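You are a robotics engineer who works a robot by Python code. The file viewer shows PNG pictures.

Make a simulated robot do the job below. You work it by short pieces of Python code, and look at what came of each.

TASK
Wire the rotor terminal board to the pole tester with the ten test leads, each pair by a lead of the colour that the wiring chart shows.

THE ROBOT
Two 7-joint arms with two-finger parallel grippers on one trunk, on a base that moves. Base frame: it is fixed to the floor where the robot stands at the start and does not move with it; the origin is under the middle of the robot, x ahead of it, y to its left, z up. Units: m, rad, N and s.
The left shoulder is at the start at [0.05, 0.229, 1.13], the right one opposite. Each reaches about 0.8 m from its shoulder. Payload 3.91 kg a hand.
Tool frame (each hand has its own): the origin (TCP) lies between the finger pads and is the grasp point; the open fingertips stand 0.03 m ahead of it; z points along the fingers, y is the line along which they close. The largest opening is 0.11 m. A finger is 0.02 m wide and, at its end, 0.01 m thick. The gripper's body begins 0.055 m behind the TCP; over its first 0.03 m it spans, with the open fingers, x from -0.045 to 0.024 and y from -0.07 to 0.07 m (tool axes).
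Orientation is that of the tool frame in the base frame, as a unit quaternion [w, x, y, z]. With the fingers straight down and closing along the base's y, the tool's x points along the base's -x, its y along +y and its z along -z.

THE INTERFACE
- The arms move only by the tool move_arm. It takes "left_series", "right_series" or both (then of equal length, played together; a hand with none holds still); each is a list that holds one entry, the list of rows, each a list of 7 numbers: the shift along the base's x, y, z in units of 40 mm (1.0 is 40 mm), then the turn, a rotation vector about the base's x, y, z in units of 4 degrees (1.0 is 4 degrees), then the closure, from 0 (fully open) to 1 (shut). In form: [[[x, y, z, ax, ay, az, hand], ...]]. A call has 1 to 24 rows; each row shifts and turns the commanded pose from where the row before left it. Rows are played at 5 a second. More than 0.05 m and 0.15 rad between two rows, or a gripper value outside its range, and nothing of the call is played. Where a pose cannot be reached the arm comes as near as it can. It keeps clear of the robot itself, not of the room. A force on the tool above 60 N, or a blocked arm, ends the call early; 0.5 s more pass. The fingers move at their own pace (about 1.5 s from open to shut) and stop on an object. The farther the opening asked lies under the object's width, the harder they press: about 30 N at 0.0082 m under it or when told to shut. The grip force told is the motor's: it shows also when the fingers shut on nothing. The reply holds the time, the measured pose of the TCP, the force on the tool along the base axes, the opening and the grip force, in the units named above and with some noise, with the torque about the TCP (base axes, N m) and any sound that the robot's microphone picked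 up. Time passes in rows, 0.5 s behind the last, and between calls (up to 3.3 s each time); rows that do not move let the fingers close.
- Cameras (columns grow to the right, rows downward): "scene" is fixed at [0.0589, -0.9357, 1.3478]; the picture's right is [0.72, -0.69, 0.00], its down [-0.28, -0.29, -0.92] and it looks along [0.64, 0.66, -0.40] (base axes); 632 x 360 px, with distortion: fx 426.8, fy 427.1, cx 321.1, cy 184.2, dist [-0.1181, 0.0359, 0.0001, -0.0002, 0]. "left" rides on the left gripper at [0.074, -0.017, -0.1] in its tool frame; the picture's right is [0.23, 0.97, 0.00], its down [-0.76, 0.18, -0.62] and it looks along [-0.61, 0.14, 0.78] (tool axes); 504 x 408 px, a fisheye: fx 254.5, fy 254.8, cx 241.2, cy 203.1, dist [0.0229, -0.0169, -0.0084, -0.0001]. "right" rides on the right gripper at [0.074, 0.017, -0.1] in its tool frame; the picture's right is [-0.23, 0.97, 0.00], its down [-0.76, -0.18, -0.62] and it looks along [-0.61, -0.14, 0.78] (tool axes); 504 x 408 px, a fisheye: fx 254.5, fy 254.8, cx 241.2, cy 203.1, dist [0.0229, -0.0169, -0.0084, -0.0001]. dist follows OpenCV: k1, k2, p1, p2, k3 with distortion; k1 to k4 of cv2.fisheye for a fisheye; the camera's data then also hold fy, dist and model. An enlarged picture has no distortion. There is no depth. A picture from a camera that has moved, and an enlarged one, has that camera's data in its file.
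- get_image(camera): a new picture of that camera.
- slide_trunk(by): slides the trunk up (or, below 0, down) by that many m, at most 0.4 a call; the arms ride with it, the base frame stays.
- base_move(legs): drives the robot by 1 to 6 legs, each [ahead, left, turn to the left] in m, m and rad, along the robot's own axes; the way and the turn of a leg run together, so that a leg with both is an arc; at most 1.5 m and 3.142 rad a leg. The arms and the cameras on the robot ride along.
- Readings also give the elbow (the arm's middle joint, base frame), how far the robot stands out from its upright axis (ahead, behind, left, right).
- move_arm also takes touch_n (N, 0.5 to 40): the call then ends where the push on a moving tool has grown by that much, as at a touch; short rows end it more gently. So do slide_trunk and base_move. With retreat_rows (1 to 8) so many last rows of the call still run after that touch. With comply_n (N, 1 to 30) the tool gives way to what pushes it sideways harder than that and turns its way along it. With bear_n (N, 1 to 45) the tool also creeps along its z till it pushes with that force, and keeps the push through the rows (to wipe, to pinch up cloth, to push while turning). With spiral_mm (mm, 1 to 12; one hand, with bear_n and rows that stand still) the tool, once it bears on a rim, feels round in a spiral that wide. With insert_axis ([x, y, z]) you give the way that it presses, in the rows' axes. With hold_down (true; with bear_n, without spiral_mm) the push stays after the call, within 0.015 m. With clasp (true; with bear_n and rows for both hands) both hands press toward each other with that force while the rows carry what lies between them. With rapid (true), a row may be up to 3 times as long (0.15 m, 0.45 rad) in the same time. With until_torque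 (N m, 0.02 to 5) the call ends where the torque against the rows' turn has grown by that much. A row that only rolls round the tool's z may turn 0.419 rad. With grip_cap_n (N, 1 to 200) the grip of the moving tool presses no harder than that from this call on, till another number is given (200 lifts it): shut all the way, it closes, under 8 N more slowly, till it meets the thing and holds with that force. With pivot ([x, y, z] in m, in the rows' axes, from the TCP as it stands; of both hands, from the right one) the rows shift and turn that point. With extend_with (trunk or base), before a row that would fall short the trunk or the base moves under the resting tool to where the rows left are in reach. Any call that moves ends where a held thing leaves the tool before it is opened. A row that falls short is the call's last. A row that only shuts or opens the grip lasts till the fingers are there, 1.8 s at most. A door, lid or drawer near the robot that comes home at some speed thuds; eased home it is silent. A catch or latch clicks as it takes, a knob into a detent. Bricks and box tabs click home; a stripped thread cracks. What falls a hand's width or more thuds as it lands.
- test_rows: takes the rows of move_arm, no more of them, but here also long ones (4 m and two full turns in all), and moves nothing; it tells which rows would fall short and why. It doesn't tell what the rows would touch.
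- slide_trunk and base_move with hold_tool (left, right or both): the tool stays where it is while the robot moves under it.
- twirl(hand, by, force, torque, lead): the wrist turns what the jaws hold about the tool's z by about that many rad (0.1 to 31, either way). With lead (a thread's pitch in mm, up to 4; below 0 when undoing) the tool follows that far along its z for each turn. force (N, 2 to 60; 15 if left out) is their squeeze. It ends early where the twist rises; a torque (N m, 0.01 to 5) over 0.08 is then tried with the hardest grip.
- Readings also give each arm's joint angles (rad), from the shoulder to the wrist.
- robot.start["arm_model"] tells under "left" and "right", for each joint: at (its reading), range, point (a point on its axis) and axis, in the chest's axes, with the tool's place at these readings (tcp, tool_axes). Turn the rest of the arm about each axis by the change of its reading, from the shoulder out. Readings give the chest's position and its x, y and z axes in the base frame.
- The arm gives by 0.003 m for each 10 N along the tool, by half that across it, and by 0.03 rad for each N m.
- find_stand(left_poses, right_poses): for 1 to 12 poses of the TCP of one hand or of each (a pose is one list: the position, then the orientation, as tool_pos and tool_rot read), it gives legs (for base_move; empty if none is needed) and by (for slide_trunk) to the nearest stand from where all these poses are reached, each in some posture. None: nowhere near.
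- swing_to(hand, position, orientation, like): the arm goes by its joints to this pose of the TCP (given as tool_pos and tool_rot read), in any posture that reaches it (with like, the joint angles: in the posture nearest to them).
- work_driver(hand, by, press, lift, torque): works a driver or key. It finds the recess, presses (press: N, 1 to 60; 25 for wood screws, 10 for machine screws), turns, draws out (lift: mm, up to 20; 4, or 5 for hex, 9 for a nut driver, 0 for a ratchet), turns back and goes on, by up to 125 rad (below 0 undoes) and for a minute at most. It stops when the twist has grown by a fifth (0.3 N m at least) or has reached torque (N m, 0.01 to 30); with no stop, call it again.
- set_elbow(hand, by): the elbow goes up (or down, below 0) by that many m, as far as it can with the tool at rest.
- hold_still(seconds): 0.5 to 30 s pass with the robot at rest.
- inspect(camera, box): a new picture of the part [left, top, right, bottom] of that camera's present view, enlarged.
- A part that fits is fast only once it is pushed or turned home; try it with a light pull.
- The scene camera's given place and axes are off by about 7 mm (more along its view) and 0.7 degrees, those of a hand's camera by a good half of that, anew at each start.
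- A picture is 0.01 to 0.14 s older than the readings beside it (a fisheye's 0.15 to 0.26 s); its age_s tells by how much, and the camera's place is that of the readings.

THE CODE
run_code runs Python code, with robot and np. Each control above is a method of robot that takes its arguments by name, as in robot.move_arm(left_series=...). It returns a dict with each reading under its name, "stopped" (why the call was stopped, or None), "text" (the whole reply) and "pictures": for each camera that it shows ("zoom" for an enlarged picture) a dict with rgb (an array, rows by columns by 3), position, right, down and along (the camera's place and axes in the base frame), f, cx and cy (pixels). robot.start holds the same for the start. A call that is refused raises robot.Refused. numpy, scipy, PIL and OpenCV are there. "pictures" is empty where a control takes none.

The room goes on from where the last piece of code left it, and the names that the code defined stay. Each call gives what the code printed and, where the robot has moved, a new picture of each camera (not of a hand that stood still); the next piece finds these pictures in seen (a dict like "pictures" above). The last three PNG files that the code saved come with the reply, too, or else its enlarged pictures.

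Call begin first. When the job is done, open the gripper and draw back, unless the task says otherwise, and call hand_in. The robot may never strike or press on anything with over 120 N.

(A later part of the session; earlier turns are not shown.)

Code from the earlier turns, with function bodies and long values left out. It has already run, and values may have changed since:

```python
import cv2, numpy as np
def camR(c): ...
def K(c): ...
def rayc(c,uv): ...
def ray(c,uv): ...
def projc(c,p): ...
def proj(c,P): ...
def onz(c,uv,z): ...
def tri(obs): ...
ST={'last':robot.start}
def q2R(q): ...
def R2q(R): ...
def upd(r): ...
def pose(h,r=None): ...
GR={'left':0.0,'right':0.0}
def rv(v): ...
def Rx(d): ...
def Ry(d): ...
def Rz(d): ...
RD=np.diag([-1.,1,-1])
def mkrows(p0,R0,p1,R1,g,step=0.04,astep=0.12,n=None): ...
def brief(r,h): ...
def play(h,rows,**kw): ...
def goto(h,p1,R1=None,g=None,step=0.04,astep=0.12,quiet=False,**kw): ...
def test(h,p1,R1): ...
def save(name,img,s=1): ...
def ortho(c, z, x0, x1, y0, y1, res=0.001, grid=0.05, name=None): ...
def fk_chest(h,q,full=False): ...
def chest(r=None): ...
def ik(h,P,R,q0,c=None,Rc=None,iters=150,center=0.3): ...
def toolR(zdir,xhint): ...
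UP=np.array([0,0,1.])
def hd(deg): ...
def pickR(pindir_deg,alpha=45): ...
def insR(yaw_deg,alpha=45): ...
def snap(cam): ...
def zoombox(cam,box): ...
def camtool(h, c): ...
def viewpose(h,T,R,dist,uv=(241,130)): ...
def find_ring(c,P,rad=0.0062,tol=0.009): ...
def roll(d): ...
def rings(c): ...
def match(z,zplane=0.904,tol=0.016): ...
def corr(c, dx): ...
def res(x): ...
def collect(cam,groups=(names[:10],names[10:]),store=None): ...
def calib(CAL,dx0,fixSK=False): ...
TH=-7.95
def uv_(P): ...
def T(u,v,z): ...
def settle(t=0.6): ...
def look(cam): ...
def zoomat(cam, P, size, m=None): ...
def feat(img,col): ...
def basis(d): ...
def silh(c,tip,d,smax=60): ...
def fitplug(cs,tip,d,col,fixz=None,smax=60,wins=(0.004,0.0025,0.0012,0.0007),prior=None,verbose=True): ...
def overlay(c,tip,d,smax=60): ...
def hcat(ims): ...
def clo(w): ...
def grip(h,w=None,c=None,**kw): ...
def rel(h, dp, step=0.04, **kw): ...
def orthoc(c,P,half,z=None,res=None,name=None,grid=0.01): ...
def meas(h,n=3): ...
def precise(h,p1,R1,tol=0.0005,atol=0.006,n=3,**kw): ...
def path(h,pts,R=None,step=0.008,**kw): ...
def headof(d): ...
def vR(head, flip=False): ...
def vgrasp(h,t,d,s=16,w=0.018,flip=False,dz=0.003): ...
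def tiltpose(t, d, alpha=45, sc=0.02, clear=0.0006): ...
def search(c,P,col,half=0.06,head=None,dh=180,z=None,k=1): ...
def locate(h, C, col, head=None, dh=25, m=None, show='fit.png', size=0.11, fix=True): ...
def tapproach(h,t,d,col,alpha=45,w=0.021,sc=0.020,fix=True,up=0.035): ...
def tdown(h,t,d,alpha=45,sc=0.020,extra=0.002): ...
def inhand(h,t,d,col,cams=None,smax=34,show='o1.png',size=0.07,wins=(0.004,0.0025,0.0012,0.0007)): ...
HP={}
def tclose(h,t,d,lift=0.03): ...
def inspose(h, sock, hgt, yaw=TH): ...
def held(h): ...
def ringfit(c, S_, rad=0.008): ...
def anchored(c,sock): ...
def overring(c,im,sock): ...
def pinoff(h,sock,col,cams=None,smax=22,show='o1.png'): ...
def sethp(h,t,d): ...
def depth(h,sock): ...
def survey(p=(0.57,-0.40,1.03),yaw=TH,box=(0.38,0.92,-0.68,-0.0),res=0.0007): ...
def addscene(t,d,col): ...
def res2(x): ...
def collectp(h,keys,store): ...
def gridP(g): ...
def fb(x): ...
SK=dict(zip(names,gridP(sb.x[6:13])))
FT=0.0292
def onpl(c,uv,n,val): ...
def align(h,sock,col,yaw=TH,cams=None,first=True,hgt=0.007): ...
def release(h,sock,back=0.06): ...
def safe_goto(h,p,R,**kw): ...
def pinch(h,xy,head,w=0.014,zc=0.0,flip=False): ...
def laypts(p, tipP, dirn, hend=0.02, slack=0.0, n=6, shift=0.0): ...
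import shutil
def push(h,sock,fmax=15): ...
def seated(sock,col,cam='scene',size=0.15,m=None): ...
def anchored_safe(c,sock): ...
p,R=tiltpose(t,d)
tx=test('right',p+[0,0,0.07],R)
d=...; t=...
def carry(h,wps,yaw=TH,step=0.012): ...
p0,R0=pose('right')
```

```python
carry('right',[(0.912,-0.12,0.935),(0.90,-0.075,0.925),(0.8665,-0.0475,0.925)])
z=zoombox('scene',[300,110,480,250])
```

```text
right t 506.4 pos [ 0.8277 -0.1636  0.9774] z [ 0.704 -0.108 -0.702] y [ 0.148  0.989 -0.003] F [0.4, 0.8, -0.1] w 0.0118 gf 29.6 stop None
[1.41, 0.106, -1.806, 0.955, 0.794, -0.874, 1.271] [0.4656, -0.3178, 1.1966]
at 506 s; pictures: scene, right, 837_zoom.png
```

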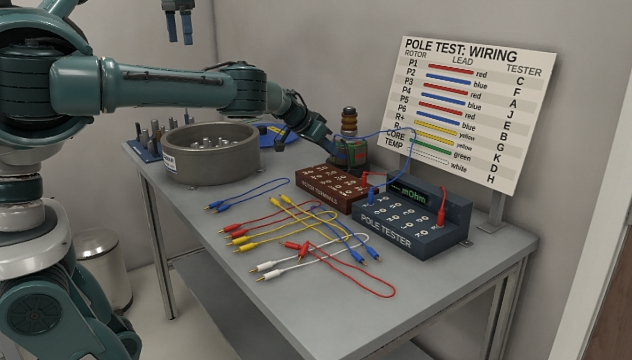

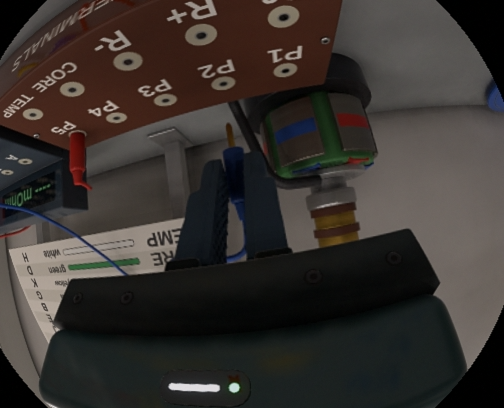

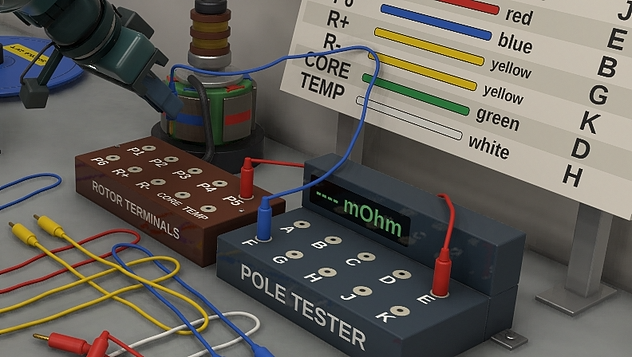

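```python
def doinsert(h,sock,col,yaw=TH,cams=None):
    e=align(h,sock,col,yaw,cams)
    shutil.copy('o1.png','al.png')
    if e is not None and e<0.0008 and push(h,sock):
        release(h,sock); seated(sock,col); return True
    print('not inserted',e); return False
doinsert('right','P2','blue')
```

```text
fit tip [ 0.8494 -0.1678  0.9264] d [ 0.0032 -0.0011 -1.    ] head -19.3 n [76, 68] med err mm 0.16
in hand (array([ 0.0208, -0.0008,  0.0515]), array([0.7101, 0.    , 0.7041])) change mm [-1.6 -0.8 -1.9]
pin-sock mm [-0.24  0.76  5.35] lean [0.1 0.1] anch [[-0.1, -0.5, 0.2], [-0.0, -0.0, -0.1]]
pin-sock mm [ 0.47 -0.07  5.44] lean [0.  0.1] anch [[-0.5, -0.6, -0.5], [-0.0, -0.0, -0.1]]
push -1.3/0 0.9/-0 5.4/-0 7.1/3 8.8/2 11.2/3 11.9/6 14.2/9 16.5/8 18.2/12 18.2/12 18.2/15 F [-3.6, -1.6, 15.1]
pull 18.3/14 18.3/10 18.3/4 18.2/4 18.1/3 18.2/0 18.2/-2 F [0.5, 0.0, -2.3]
P2 blue depth mm 17.5 lean [0.1 0.8]
at 538 s; pictures: scene, right, al.png, o1.png, z.png
```

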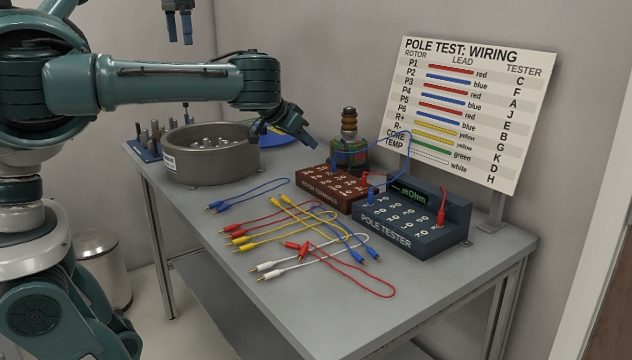

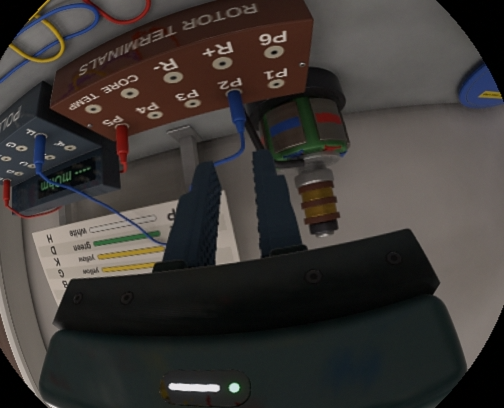

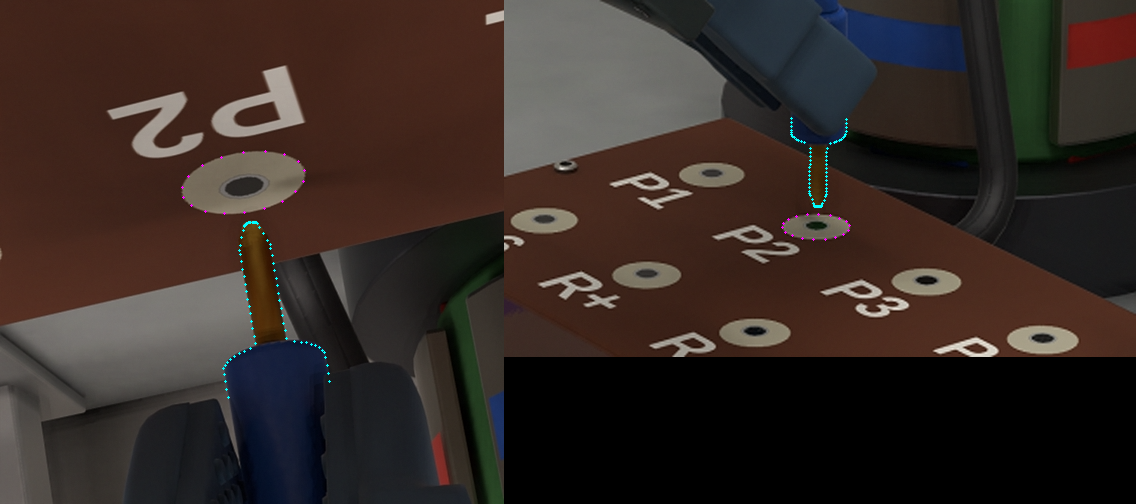

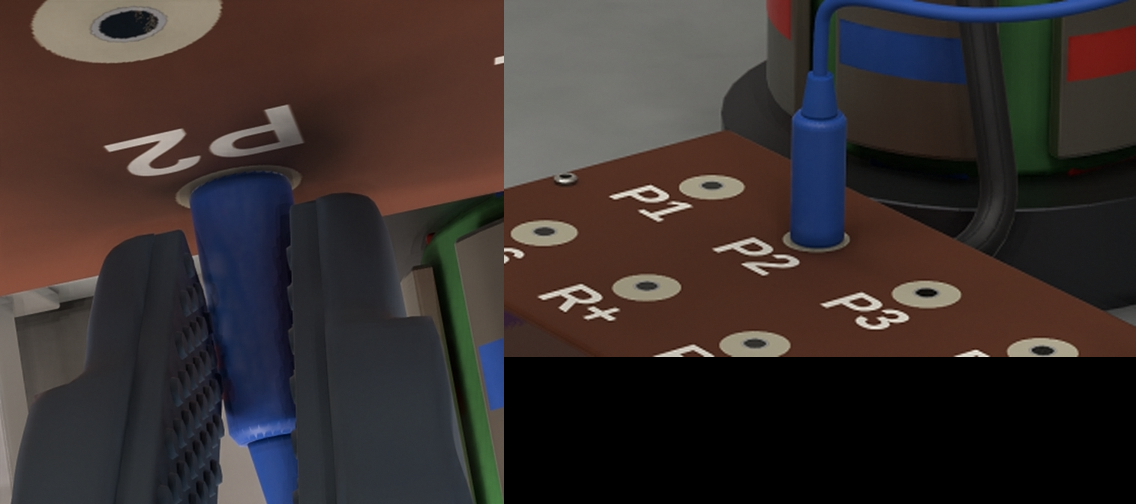

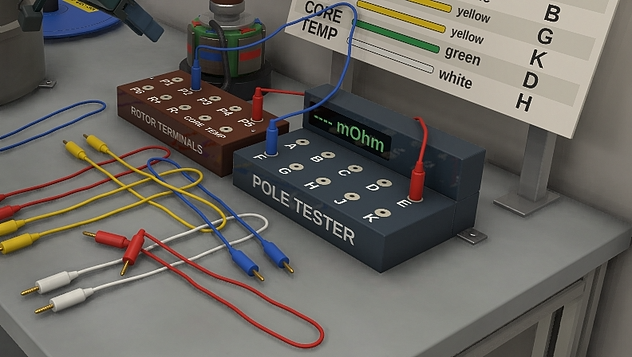

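```python
r=safe_goto('right',[0.58,-0.35,0.99],Rz(TH)@RD,g=clo(0.10)); settle()
m=look('right'); z=zoomat('right',[0.555,-0.34,0.857],0.16,m); orthoc(z,[0.555,-0.34,0.857],0.08,name='o1.png')
zs=zoomat('scene',[0.555,-0.34,0.857],0.2); save('z.png',zs['rgb'])
```

```text
right t 539.4 pos [ 0.579  -0.3484  0.9907] z [ 0.002 -0.    -1.   ] y [0.134 0.991 0.   ] F [0.7, 0.3, -0.8] w 0.1 gf 0.1 stop None
at 540 s; pictures: scene, right, o1.png, z.png
```

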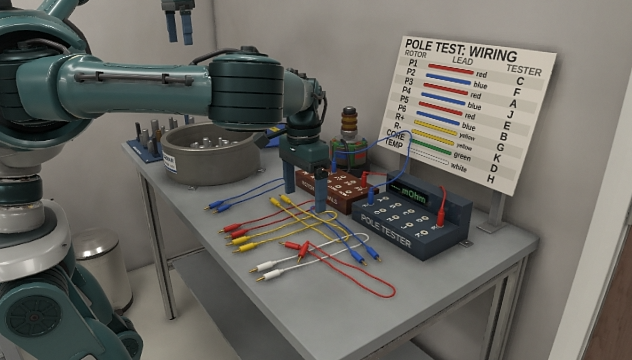

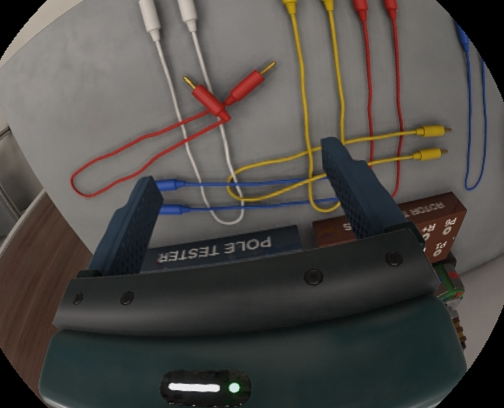

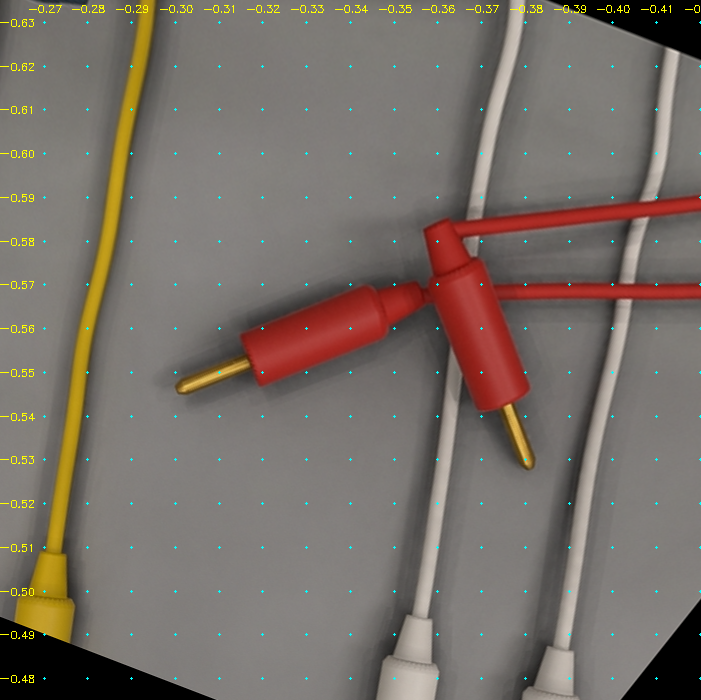

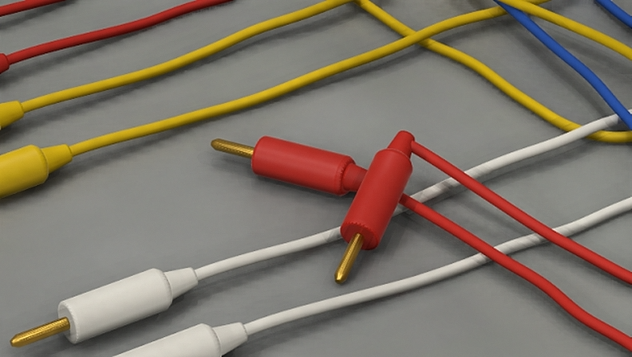

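```python
t=onz(z,proj(z,[0.528,-0.3815,0.857]),0.853)[0]; rr=onz(z,proj(z,[0.584,-0.360,0.857]),0.866)[0]; d=(t-rr)/np.linalg.norm(t-rr)
t,d=inhand('right',t,d,'red',['right','scene'],smax=60,show='fit.png',size=0.1,wins=(0.002,0.0012,0.0007))
c=t-0.018*d; print(c)
```

```text
fit tip [ 0.5283 -0.3821  0.852 ] d [-0.8519 -0.4157 -0.3187] head -154.0 n [138, 128] med err mm 0.18
[ 0.5437 -0.3746  0.8577]
at 540 s; pictures: fit.png
```

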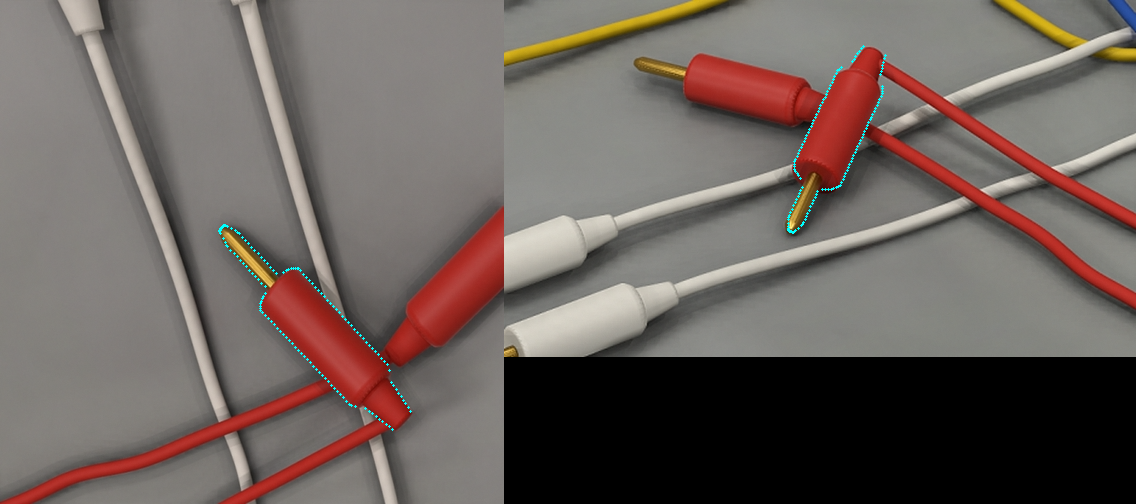

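```python
def tiltpose(t,d,alpha=45,sc=0.0215,clear=0.0008):
    d=np.array(d)/np.linalg.norm(d); nd=-UP-d*(-UP@d); nd/=np.linalg.norm(nd); a=np.radians(alpha)
    R=toolR(np.cos(a)*d+np.sin(a)*nd,-nd)
    corner=np.array(t)-d*(0.018+sc)+nd*(0.0065-clear)
    return corner-R@np.array([-0.010,0,FT]),R
def tdown(h,t,d,alpha=45,sc=0.0215,extra=0.0015):
    p,R=tiltpose(t,d,alpha,sc)
    p1,R1=precise(h,p+[0,0,0.014],R,tol=0.001,atol=0.012,n=2)
    r=rel(h,[0,0,p[2]-p1[2]-extra],step=0.002,touch_n=3); r2=settle(); print('stop' if r['stopped'] else 'no touch','dz mm %.1f'%((pose(h)[0][2]-p[2])*1000),'F',r2[h+'_force'])
    return r2
def pre(h,t,d,alpha=45,sc=0.0215,up=0.035):
    p,R=tiltpose(t,d,alpha,sc); GR[h]=clo(0.03)
    safe_goto(h,[p[0],p[1],max(pose(h)[0][2],p[2]+0.07)],R,quiet=True); safe_goto(h,p+[0,0,up],R,step=0.02,quiet=True); r=settle(); print(r[h+'_joint angles'])
def tapproach(h,t,d,col,alpha=45,w=0.021,sc=0.0215,fix=True,up=0.035):
    pre(h,t,d,alpha,sc,up)
    t,d=locate(h,t-0.034*d,col,headof(d),dh=12,size=0.09,fix=fix)
    GR[h]=clo(w)
    return t,d
def shots(h,t,d):
    zs=zoomat('scene',t-0.034*d,0.14); zh=zoomat(h,t-0.03*d,0.08); save('o1.png',hcat([zs['rgb'],zh['rgb']]))
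pre('right',t,d,sc=0.0195)
t,d=inhand('right',t,d,'red',['right','scene'],smax=60,show='fit.png',size=0.1,wins=(0.002,0.0012,0.0007))
GR['right']=clo(0.018)
r=tdown('right',t,d,sc=0.0195,extra=0.0); shots('right',t,d)
```

```text
[1.445, 0.627, -1.883, 1.34, 1.614, -1.627, 0.129]
fit tip [ 0.5275 -0.382   0.8519] d [-0.86   -0.4257 -0.2816] head -153.7 n [140, 125] med err mm 0.16
precise 1 err mm [ 0.2 -0.9 -0.8] deg 0.21
no touch dz mm 1.1 F [-0.5, 0.6, 0.0]
at 550 s; pictures: scene, right, fit.png, o1.png
```

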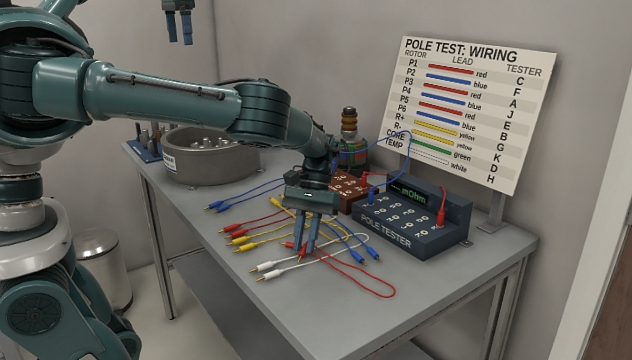

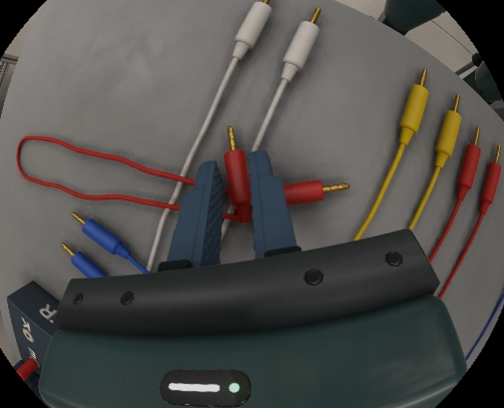

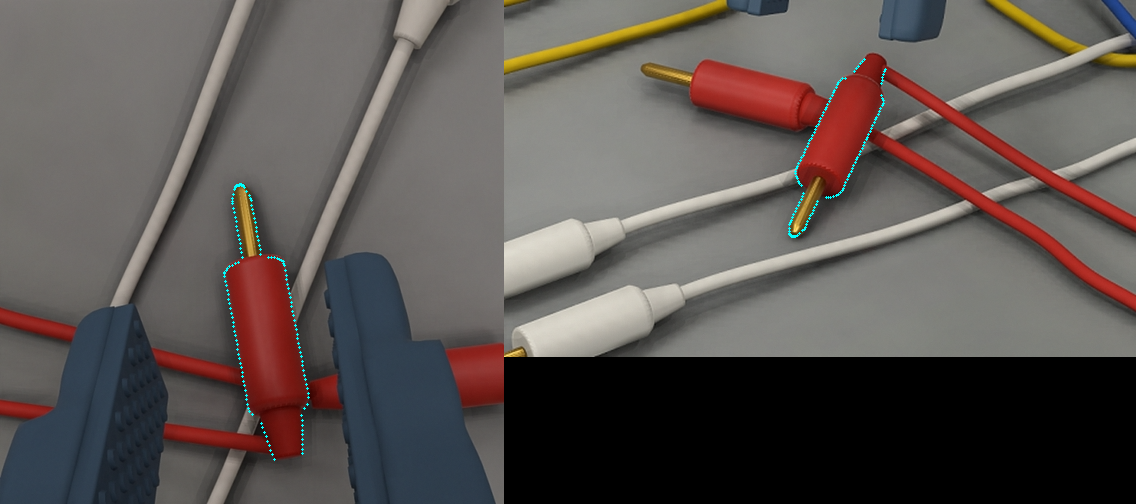

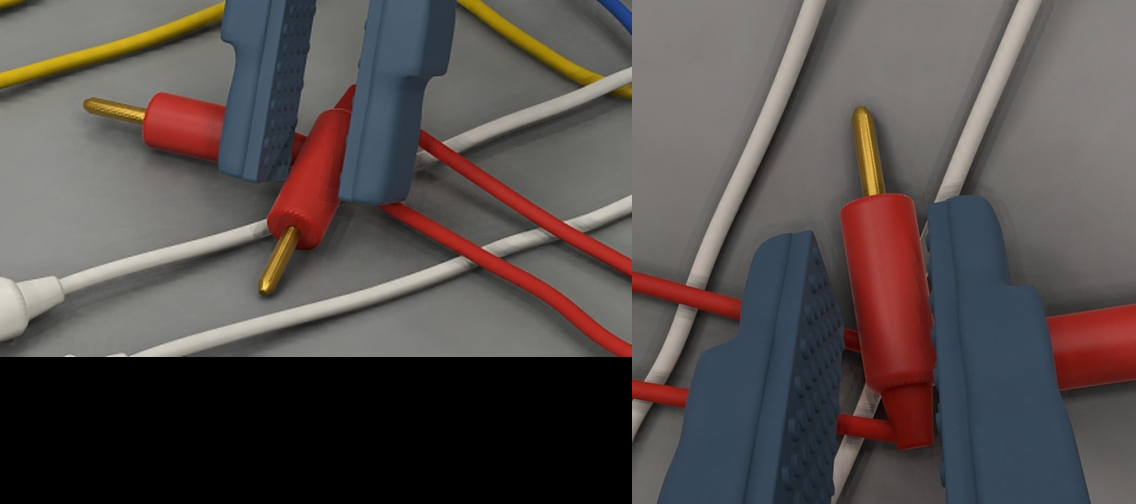

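```python
rel('right',[0,0,-0.0012],touch_n=3); settle()
t,d=tclose('right',t,d,lift=0.04)
p0,R0=pose('right'); safe_goto('right',p0+[0.02,0.0,0.06],R0,step=0.015,quiet=True)
carry('right',[(0.70,-0.31,0.98),(0.83,-0.315,0.965)])
m=look('right'); ms=look('scene')
z1=zoomat('right',T(0.87,-0.26,0.94),0.16,m); z2=zoomat('scene',T(0.87,-0.26,0.94),0.25,ms)
save('o1.png',hcat([z1['rgb'],z2['rgb']]))
```

```text
right t 552.7 pos [ 0.5672 -0.3621  0.8876] z [-0.429 -0.209 -0.879] y [-0.442  0.897  0.002] F [0.1, -0.3, -0.1] w 0.0116 gf 29.6 stop None
right t 555.2 pos [ 0.566  -0.3638  0.9265] z [-0.429 -0.209 -0.879] y [-0.442  0.897  0.002] F [0.6, -1.5, 0.2] w 0.0116 gf 29.7 stop None
expected in tool [0.022  0.     0.0526] [0.7088 0.     0.7054]
right t 563.5 pos [ 0.7567 -0.4247  1.0159] z [ 0.703 -0.095 -0.705] y [ 0.134  0.991 -0.   ] F [0.0, -1.0, -0.7] w 0.0115 gf 30.1 stop None
[1.449, 0.845, -1.721, 1.407, 0.913, -0.716, 0.913] [0.3512, -0.5121, 1.228]
at 564 s; pictures: scene, right, o1.png
```

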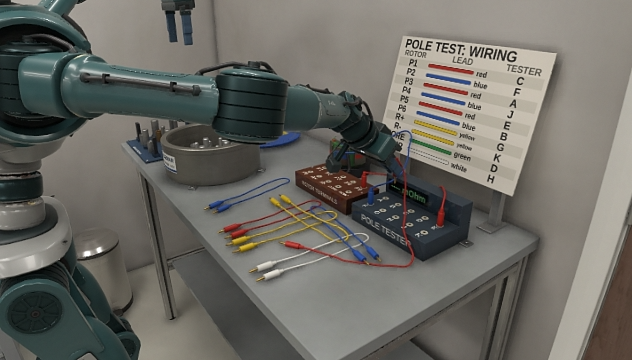

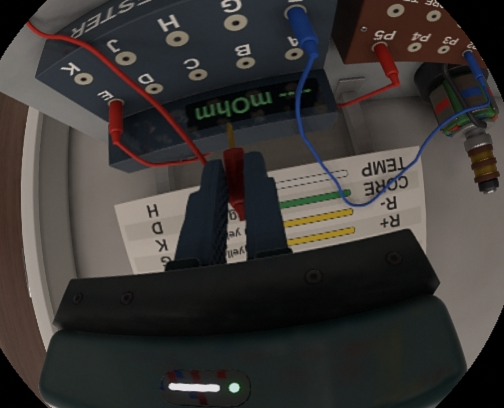

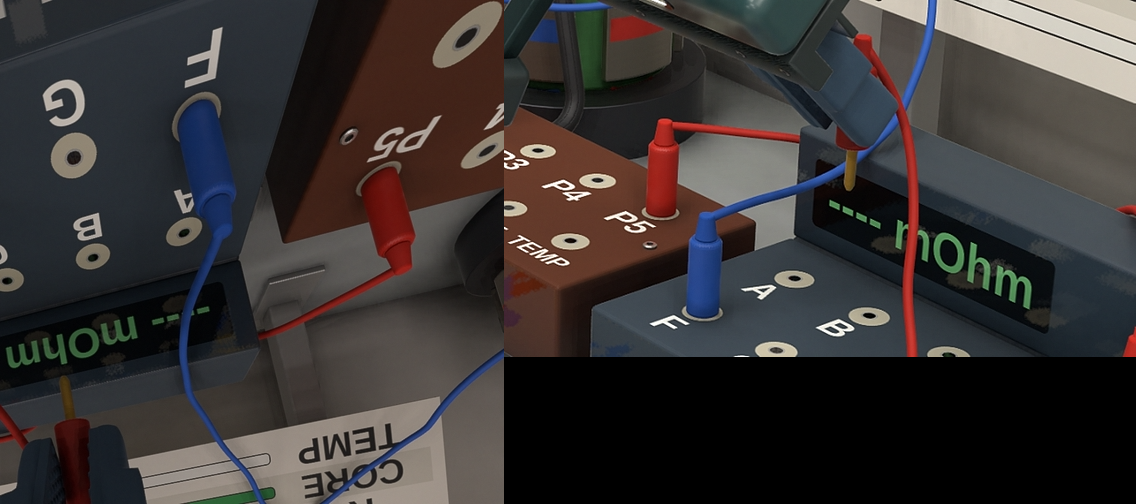

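```python
carry('right',[(0.868,-0.315,0.925),(0.868,-0.31,0.906)],step=0.008)
p,R=inspose('right',T(0.870,-0.217,0.906),0); r=goto('right',p,R,step=0.005,touch_n=4); settle(1.0)
z1=zoombox('scene',[310,120,450,230])
p,R=inspose('right','A',0.012); r=goto('right',p,R,step=0.005); settle(1.5)
z2=zoombox('scene',[310,120,450,230])
```

```text
right t 569.7 pos [ 0.7953 -0.4261  0.9606] z [ 0.701 -0.099 -0.706] y [ 0.14  0.99 -0.  ] F [0.3, 0.0, -0.2] w 0.0115 gf 30.0 stop None
[1.335, 0.668, -1.71, 1.094, 0.944, -0.579, 0.836] [0.3845, -0.4713, 1.1946]
right t 574.0 pos [ 0.8108 -0.3312  0.959 ] z [ 0.701 -0.093 -0.707] y [0.132 0.991 0.001] F [0.5, -0.1, -0.1] w 0.0115 gf 29.7 stop None
right t 577.6 pos [ 0.7989 -0.371   0.9587] z [ 0.703 -0.1   -0.704] y [ 0.137  0.99  -0.003] F [-0.5, 0.6, -0.2] w 0.0115 gf 30.0 stop None
at 579 s; pictures: scene, right, 966_zoom.png, 969_zoom.png
```

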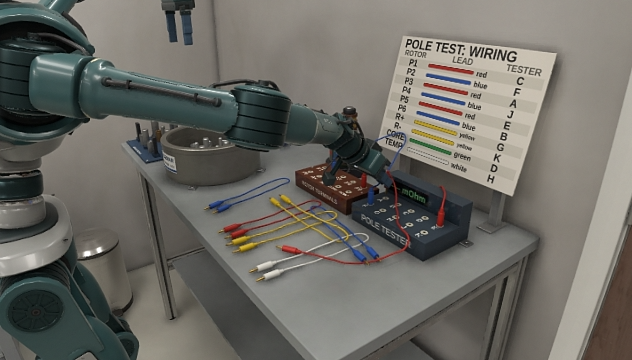

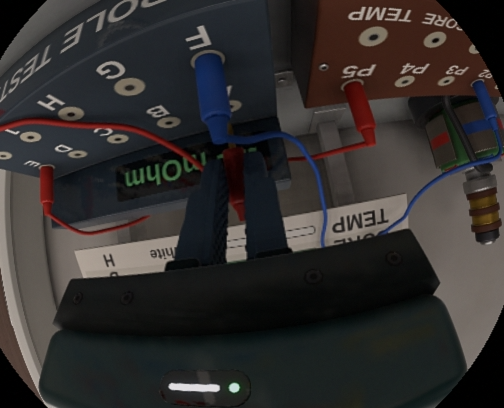

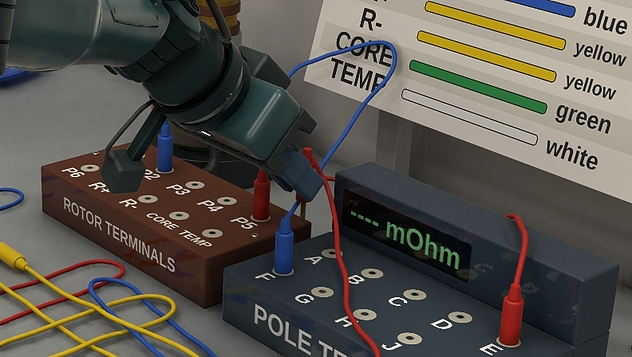

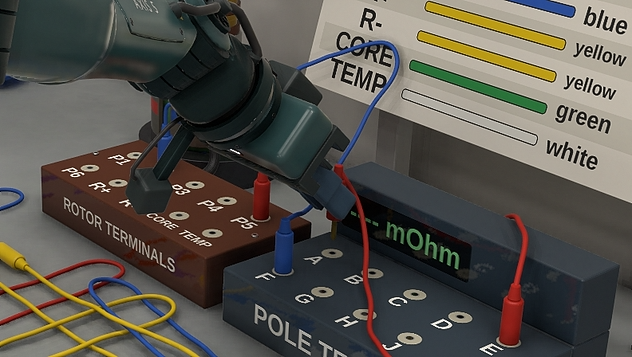

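```python
p,R=inspose('right','A',0.012,TH-12); r=goto('right',p,R,step=0.005,astep=0.05); settle()
e=align('right','A','red',TH-12)
```

```text
right t 580.4 pos [ 0.8021 -0.3647  0.96  ] z [ 0.666 -0.244 -0.705] y [ 0.34   0.94  -0.004] F [-0.1, 0.1, 0.0] w 0.0115 gf 29.8 stop None
fit tip [ 0.8215 -0.3724  0.909 ] d [-0.0175  0.02   -0.9996] head 131.3 n [71, 73] med err mm 0.19
in hand (array([ 0.0216, -0.0005,  0.0508]), array([0.7252, 0.    , 0.6885])) change mm [-0.4 -0.5 -1.8]
pin-sock mm [-1.31 -0.17  7.67] lean [0.6 0.8] anch [[-0.2, -1.2, 0.7], [0.0, 0.0, 0.1]]
pin-sock mm [0.2  0.09 7.67] lean [0.7 1.1] anch [[-0.2, -0.5, 0.0], [-0.0, 0.0, 0.0]]
at 584 s; pictures: scene, right, fit.png, o1.png
```

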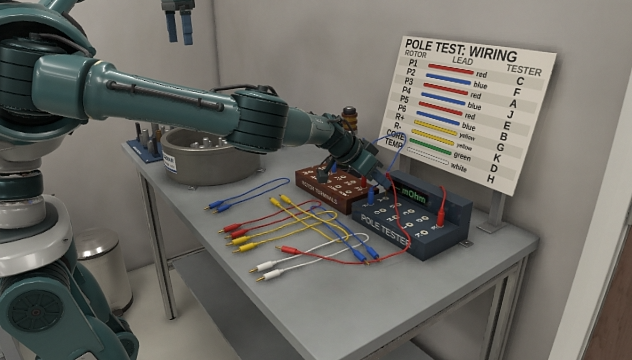

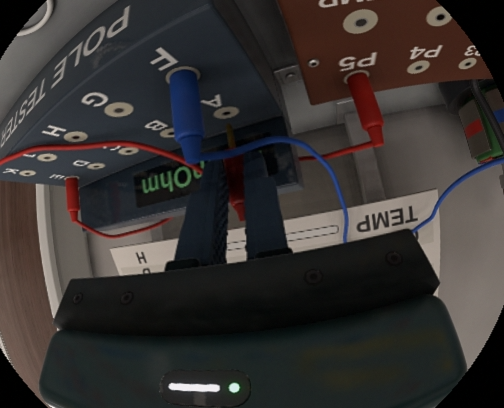

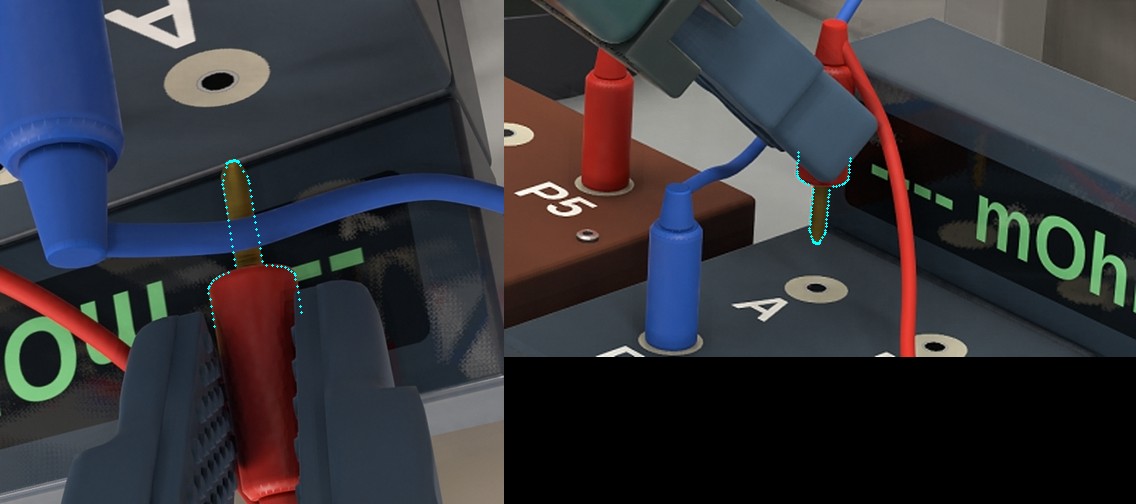

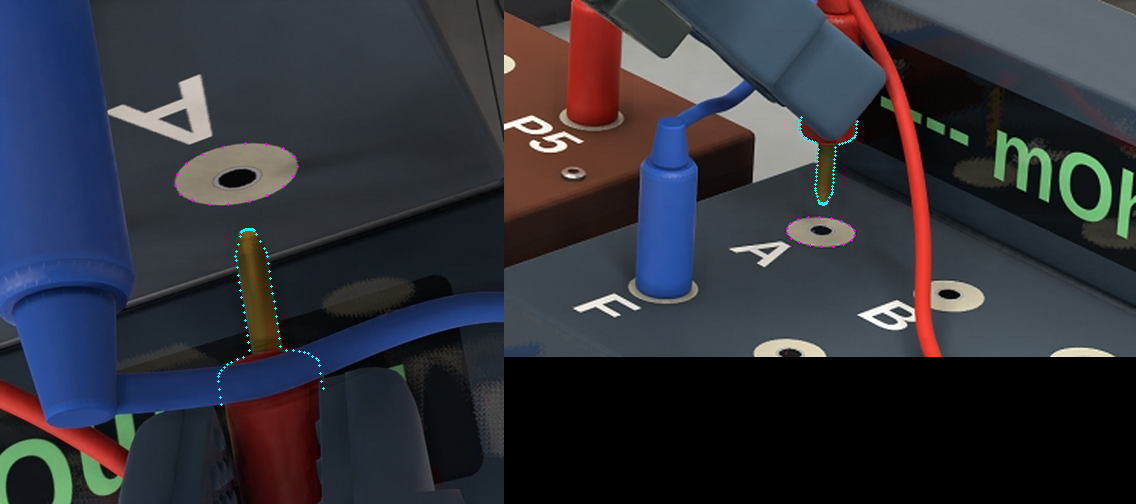

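```python
dd=HP['right'][1].copy(); dd[1]=0; HP['right']=(HP['right'][0],dd/np.linalg.norm(dd))
p,R=inspose('right','A',0.0085,TH-1.5); r=goto('right',p,R,step=0.005,astep=0.05); settle()
print('by readings',((held('right')[0]-SK['A'])*1000).round(1))
t,d=pinoff('right','A','red')
p,R=pose('right'); print('F top in tool',R.T@(SK['F']+[0,0,0.042]-p))
```

```text
right t 585.0 pos [ 0.8001 -0.369   0.9555] z [ 0.709 -0.122 -0.695] y [0.171 0.985 0.001] F [-0.5, 0.2, 0.4] w 0.0115 gf 30.1 stop None
by readings [-0.4 -1.   9.8]
pin-sock mm [-0.13 -0.45  9.15] lean [-0.1  1.1] anch [[-0.0, -0.1, -0.0], [-0.0, 0.0, -0.0]]
F top in tool [ 0.0325 -0.0019 -0.0076]
at 586 s; pictures: scene, right, o1.png
```

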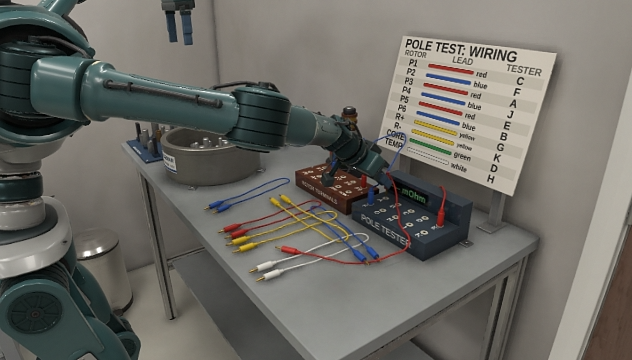

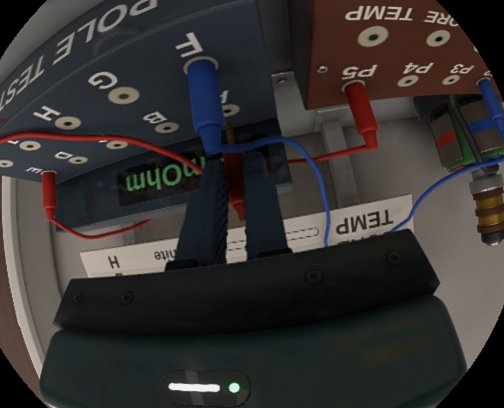

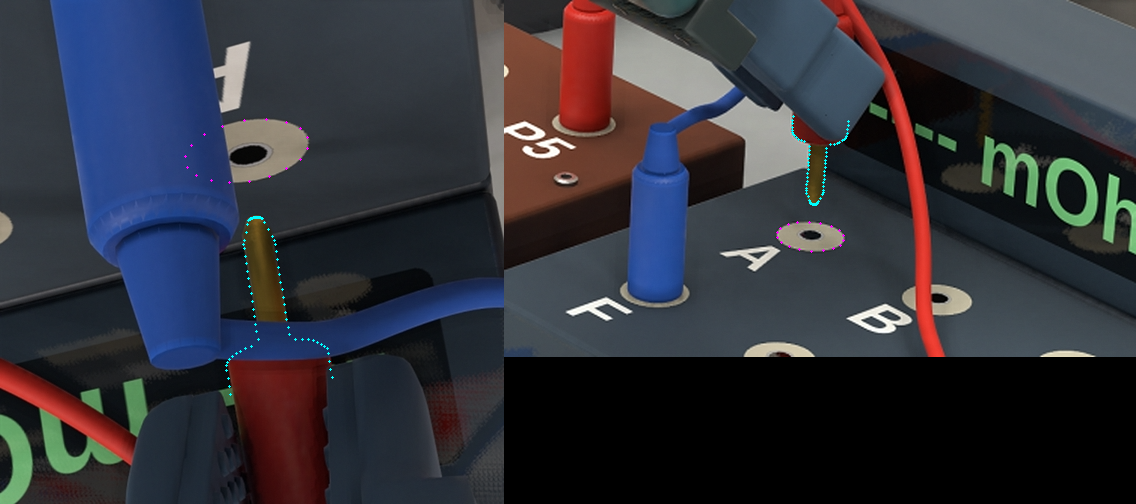

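```python
sethp('right',t,d)
if push('right','A'):
    release('right','A'); seated('A','red'); seated('F','blue')
```

```text
push -3.4/-0 -1.4/-1 1.6/1 3.7/1 5.9/3 9.6/3 11.7/2 11.9/7 14.6/10 18.0/9 18.0/9 18.0/11 18.1/14 18.1/16 F [-4.6, -0.7, 15.8]
pull 18.1/14 18.1/10 18.0/7 18.1/6 18.0/5 18.1/4 18.0/1 18.1/2 18.1/1 18.0/1 18.0/-2 F [1.7, 1.1, -1.7]
A red depth mm 17.9 lean [-1.  0.]
F blue depth mm 17.6 lean [0.3 0.4]
at 621 s; pictures: scene, right, o1.png, z.png
```

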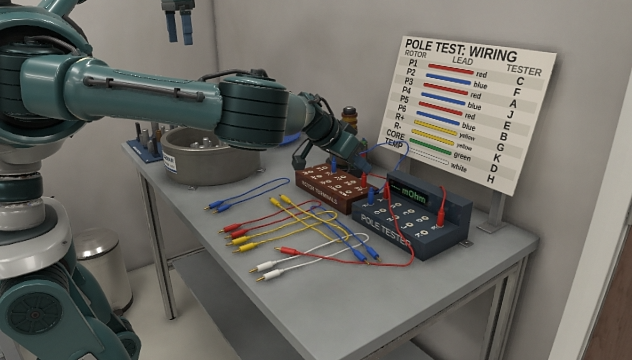

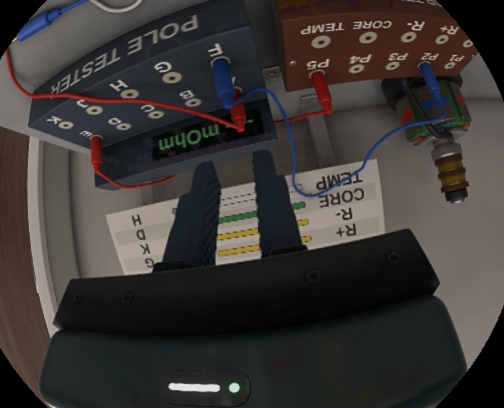

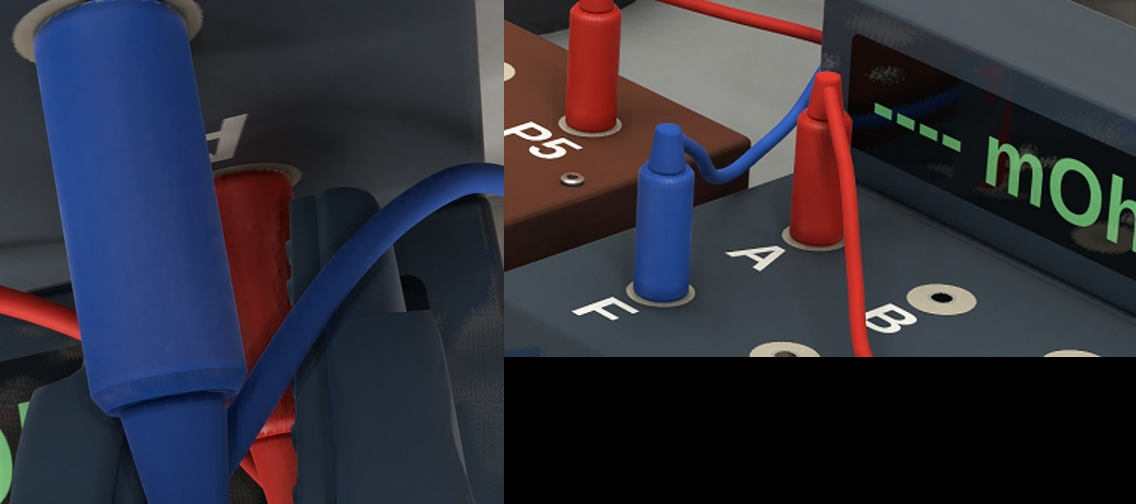

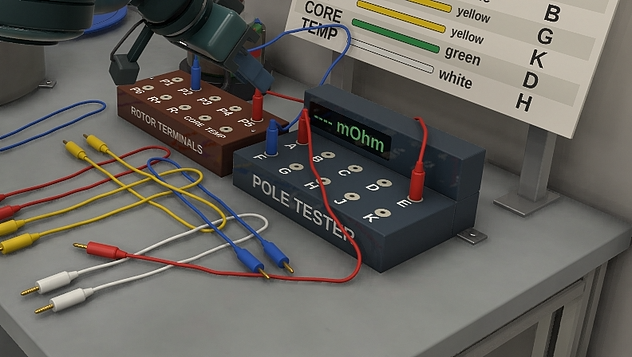

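```python
r=safe_goto('right',[0.56,-0.35,0.98],vR(130),g=clo(0.05)); settle()
t,d=locate('right',[0.545,-0.335],'red',115,dh=30)
t,d=inhand('right',t,d,'red',['right','scene'],smax=60,show='fit0.png',size=0.1,wins=(0.002,0.0012,0.0007))
```

```text
right t 623.2 pos [ 0.5622 -0.3491  0.98  ] z [-0.002  0.001 -1.   ] y [ 0.768  0.64  -0.001] F [0.7, 0.6, -0.1] w 0.0497 gf 0.0 stop None
score 1.26 fit tip [ 0.5246 -0.3103  0.8566] d [-0.4303  0.9027  0.0003] head 115.5 n [150] med err mm 0.12
fit tip [ 0.5245 -0.3102  0.8563] d [-0.4318  0.902   0.0046] head 115.6 n [150, 145] med err mm 0.13
at 624 s; pictures: scene, right, fit.png, fit0.png
```

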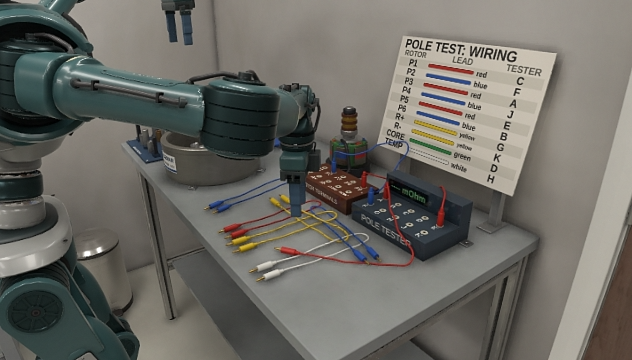

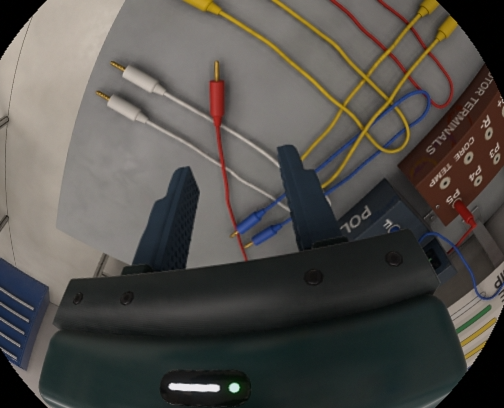

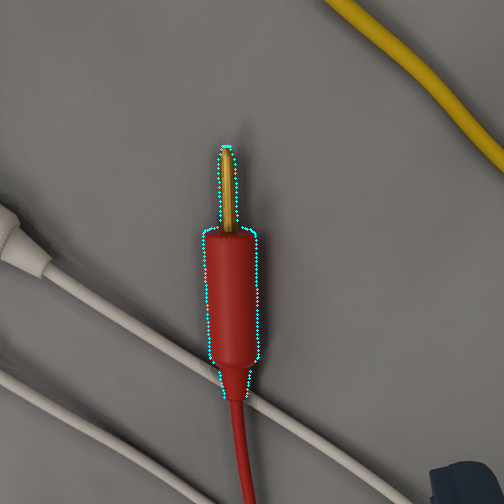

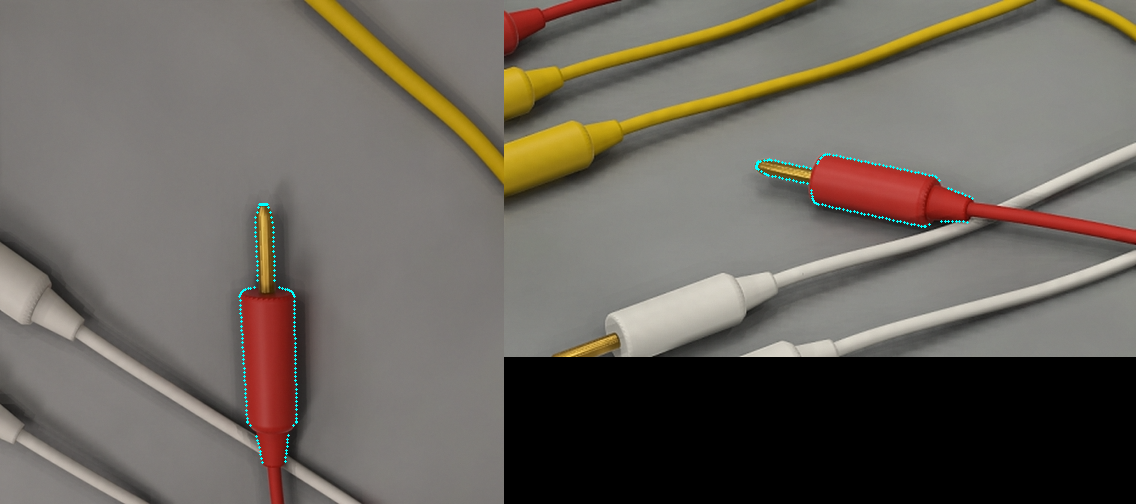

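```python
def pick(h,t,d,col,alpha=45,w=0.021,sc=0.0215,lift=0.04):
    t,d=tapproach(h,t,d,col,alpha,w,sc)
    r=tdown(h,t,d,alpha,sc)
    p,_=tiltpose(t,d,alpha,sc); dz=pose(h)[0][2]-p[2]
    if dz>0.002: print('TOO HIGH, not gripping'); shots(h,t,d); return None
    t,d=tclose(h,t,d,lift=lift)
    zh=zoomat(h,t-0.03*d,0.08); save('o1.png',overlay(zh,t,d))
    w_=ST['last'][h+'_gripper_width']
    if not 0.0105<w_<0.0125: print('ODD WIDTH',w_); return None
    return True
ok=pick('right',t,d,'red',w=0.02)
```

```text
[1.068, 0.857, -1.424, 1.161, 2.115, -1.518, 1.145]
score 1.28 fit tip [ 0.5239 -0.311   0.8566] d [-0.4289  0.9034 -0.0006] head 115.4 n [152] med err mm 0.09
precise 1 err mm [-1.4  0.5  0.3] deg 0.52
no touch dz mm -0.2 F [0.3, 1.1, 0.1]
right t 635.0 pos [ 0.5458 -0.3589  0.8784] z [-0.3    0.634 -0.713] y [ 0.905  0.425 -0.004] F [-0.4, 0.8, 1.1] w 0.0116 gf 29.6 stop None
right t 637.5 pos [ 0.5477 -0.3607  0.9167] z [-0.3    0.634 -0.713] y [ 0.905  0.425 -0.004] F [-1.1, -0.8, -1.0] w 0.0116 gf 29.8 stop None
expected in tool [0.0222 0.     0.0525] [0.7121 0.     0.7021]
at 638 s; pictures: scene, right, fit.png, o1.png
```

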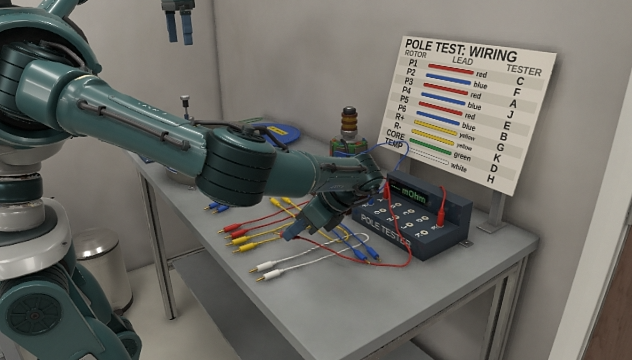

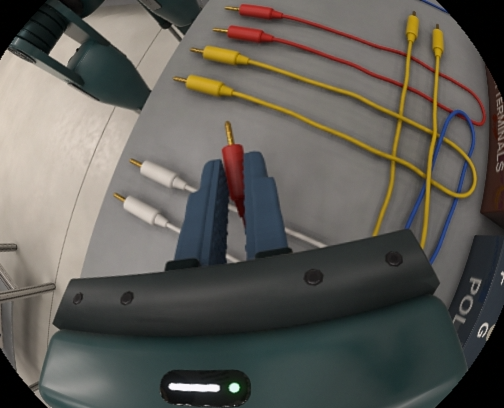

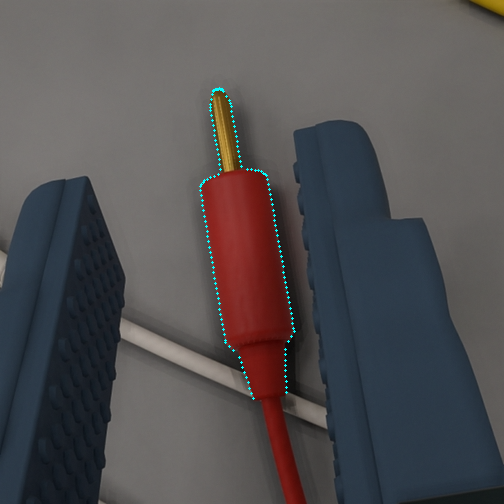

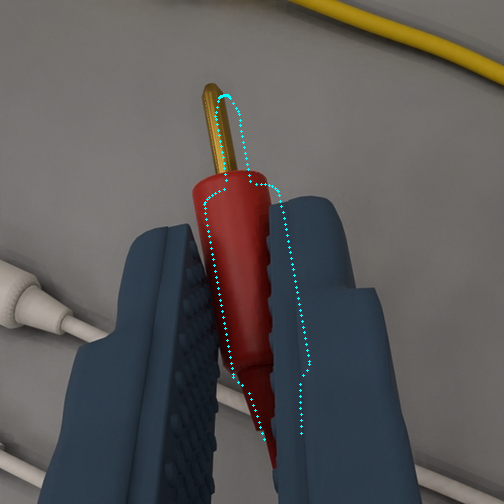

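```python
p0,R0=pose('right'); safe_goto('right',p0+[0.02,0.0,0.08],R0,step=0.015,quiet=True)
carry('right',[(0.68,-0.27,1.06),(0.80,-0.26,1.20),(0.915,-0.22,1.24)])
z=zoombox('scene',[280,30,500,290])
```

```text
right t 650.7 pos [ 0.8544 -0.3435  1.2928] z [ 0.705 -0.102 -0.702] y [ 0.141  0.99  -0.001] F [-0.3, 0.0, -0.8] w 0.0115 gf 30.3 stop None
[1.794, 0.318, -1.344, 0.73, 1.173, -1.197, 0.426] [0.444, -0.3834, 1.3228]
at 651 s; pictures: scene, right, 1104_zoom.png
```

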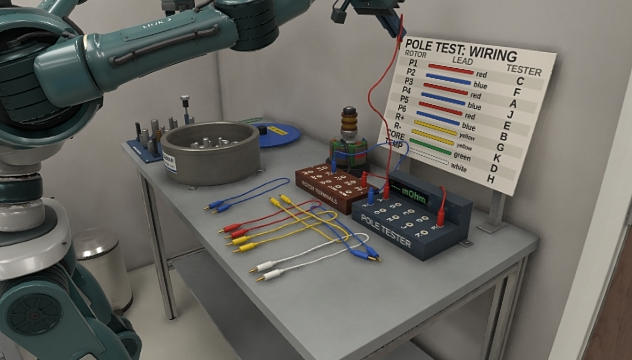

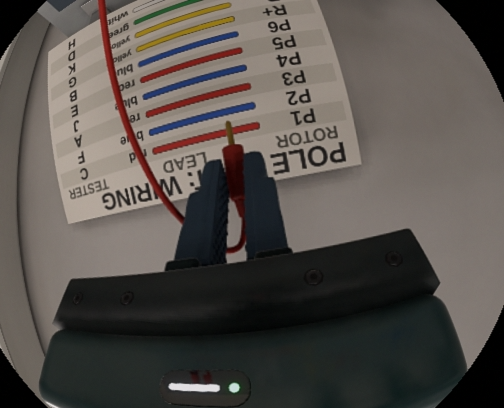

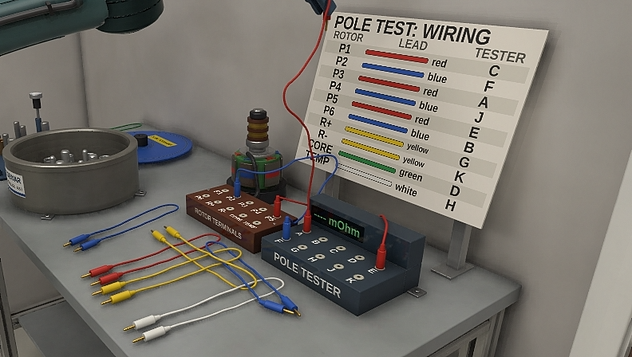

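```python
carry('right',[(0.918,-0.12,1.19),(0.918,-0.075,1.13)])
z=zoombox('scene',[280,30,500,290])
```

```text
right t 655.7 pos [ 0.8768 -0.2006  1.1819] z [ 0.702 -0.1   -0.705] y [0.14 0.99 0.  ] F [0.1, -0.3, -0.2] w 0.0115 gf 30.2 stop None
[1.635, 0.063, -1.445, 0.702, 1.011, -1.08, 0.737] [0.472, -0.3084, 1.2747]
at 656 s; pictures: scene, right, 1111_zoom.png
```

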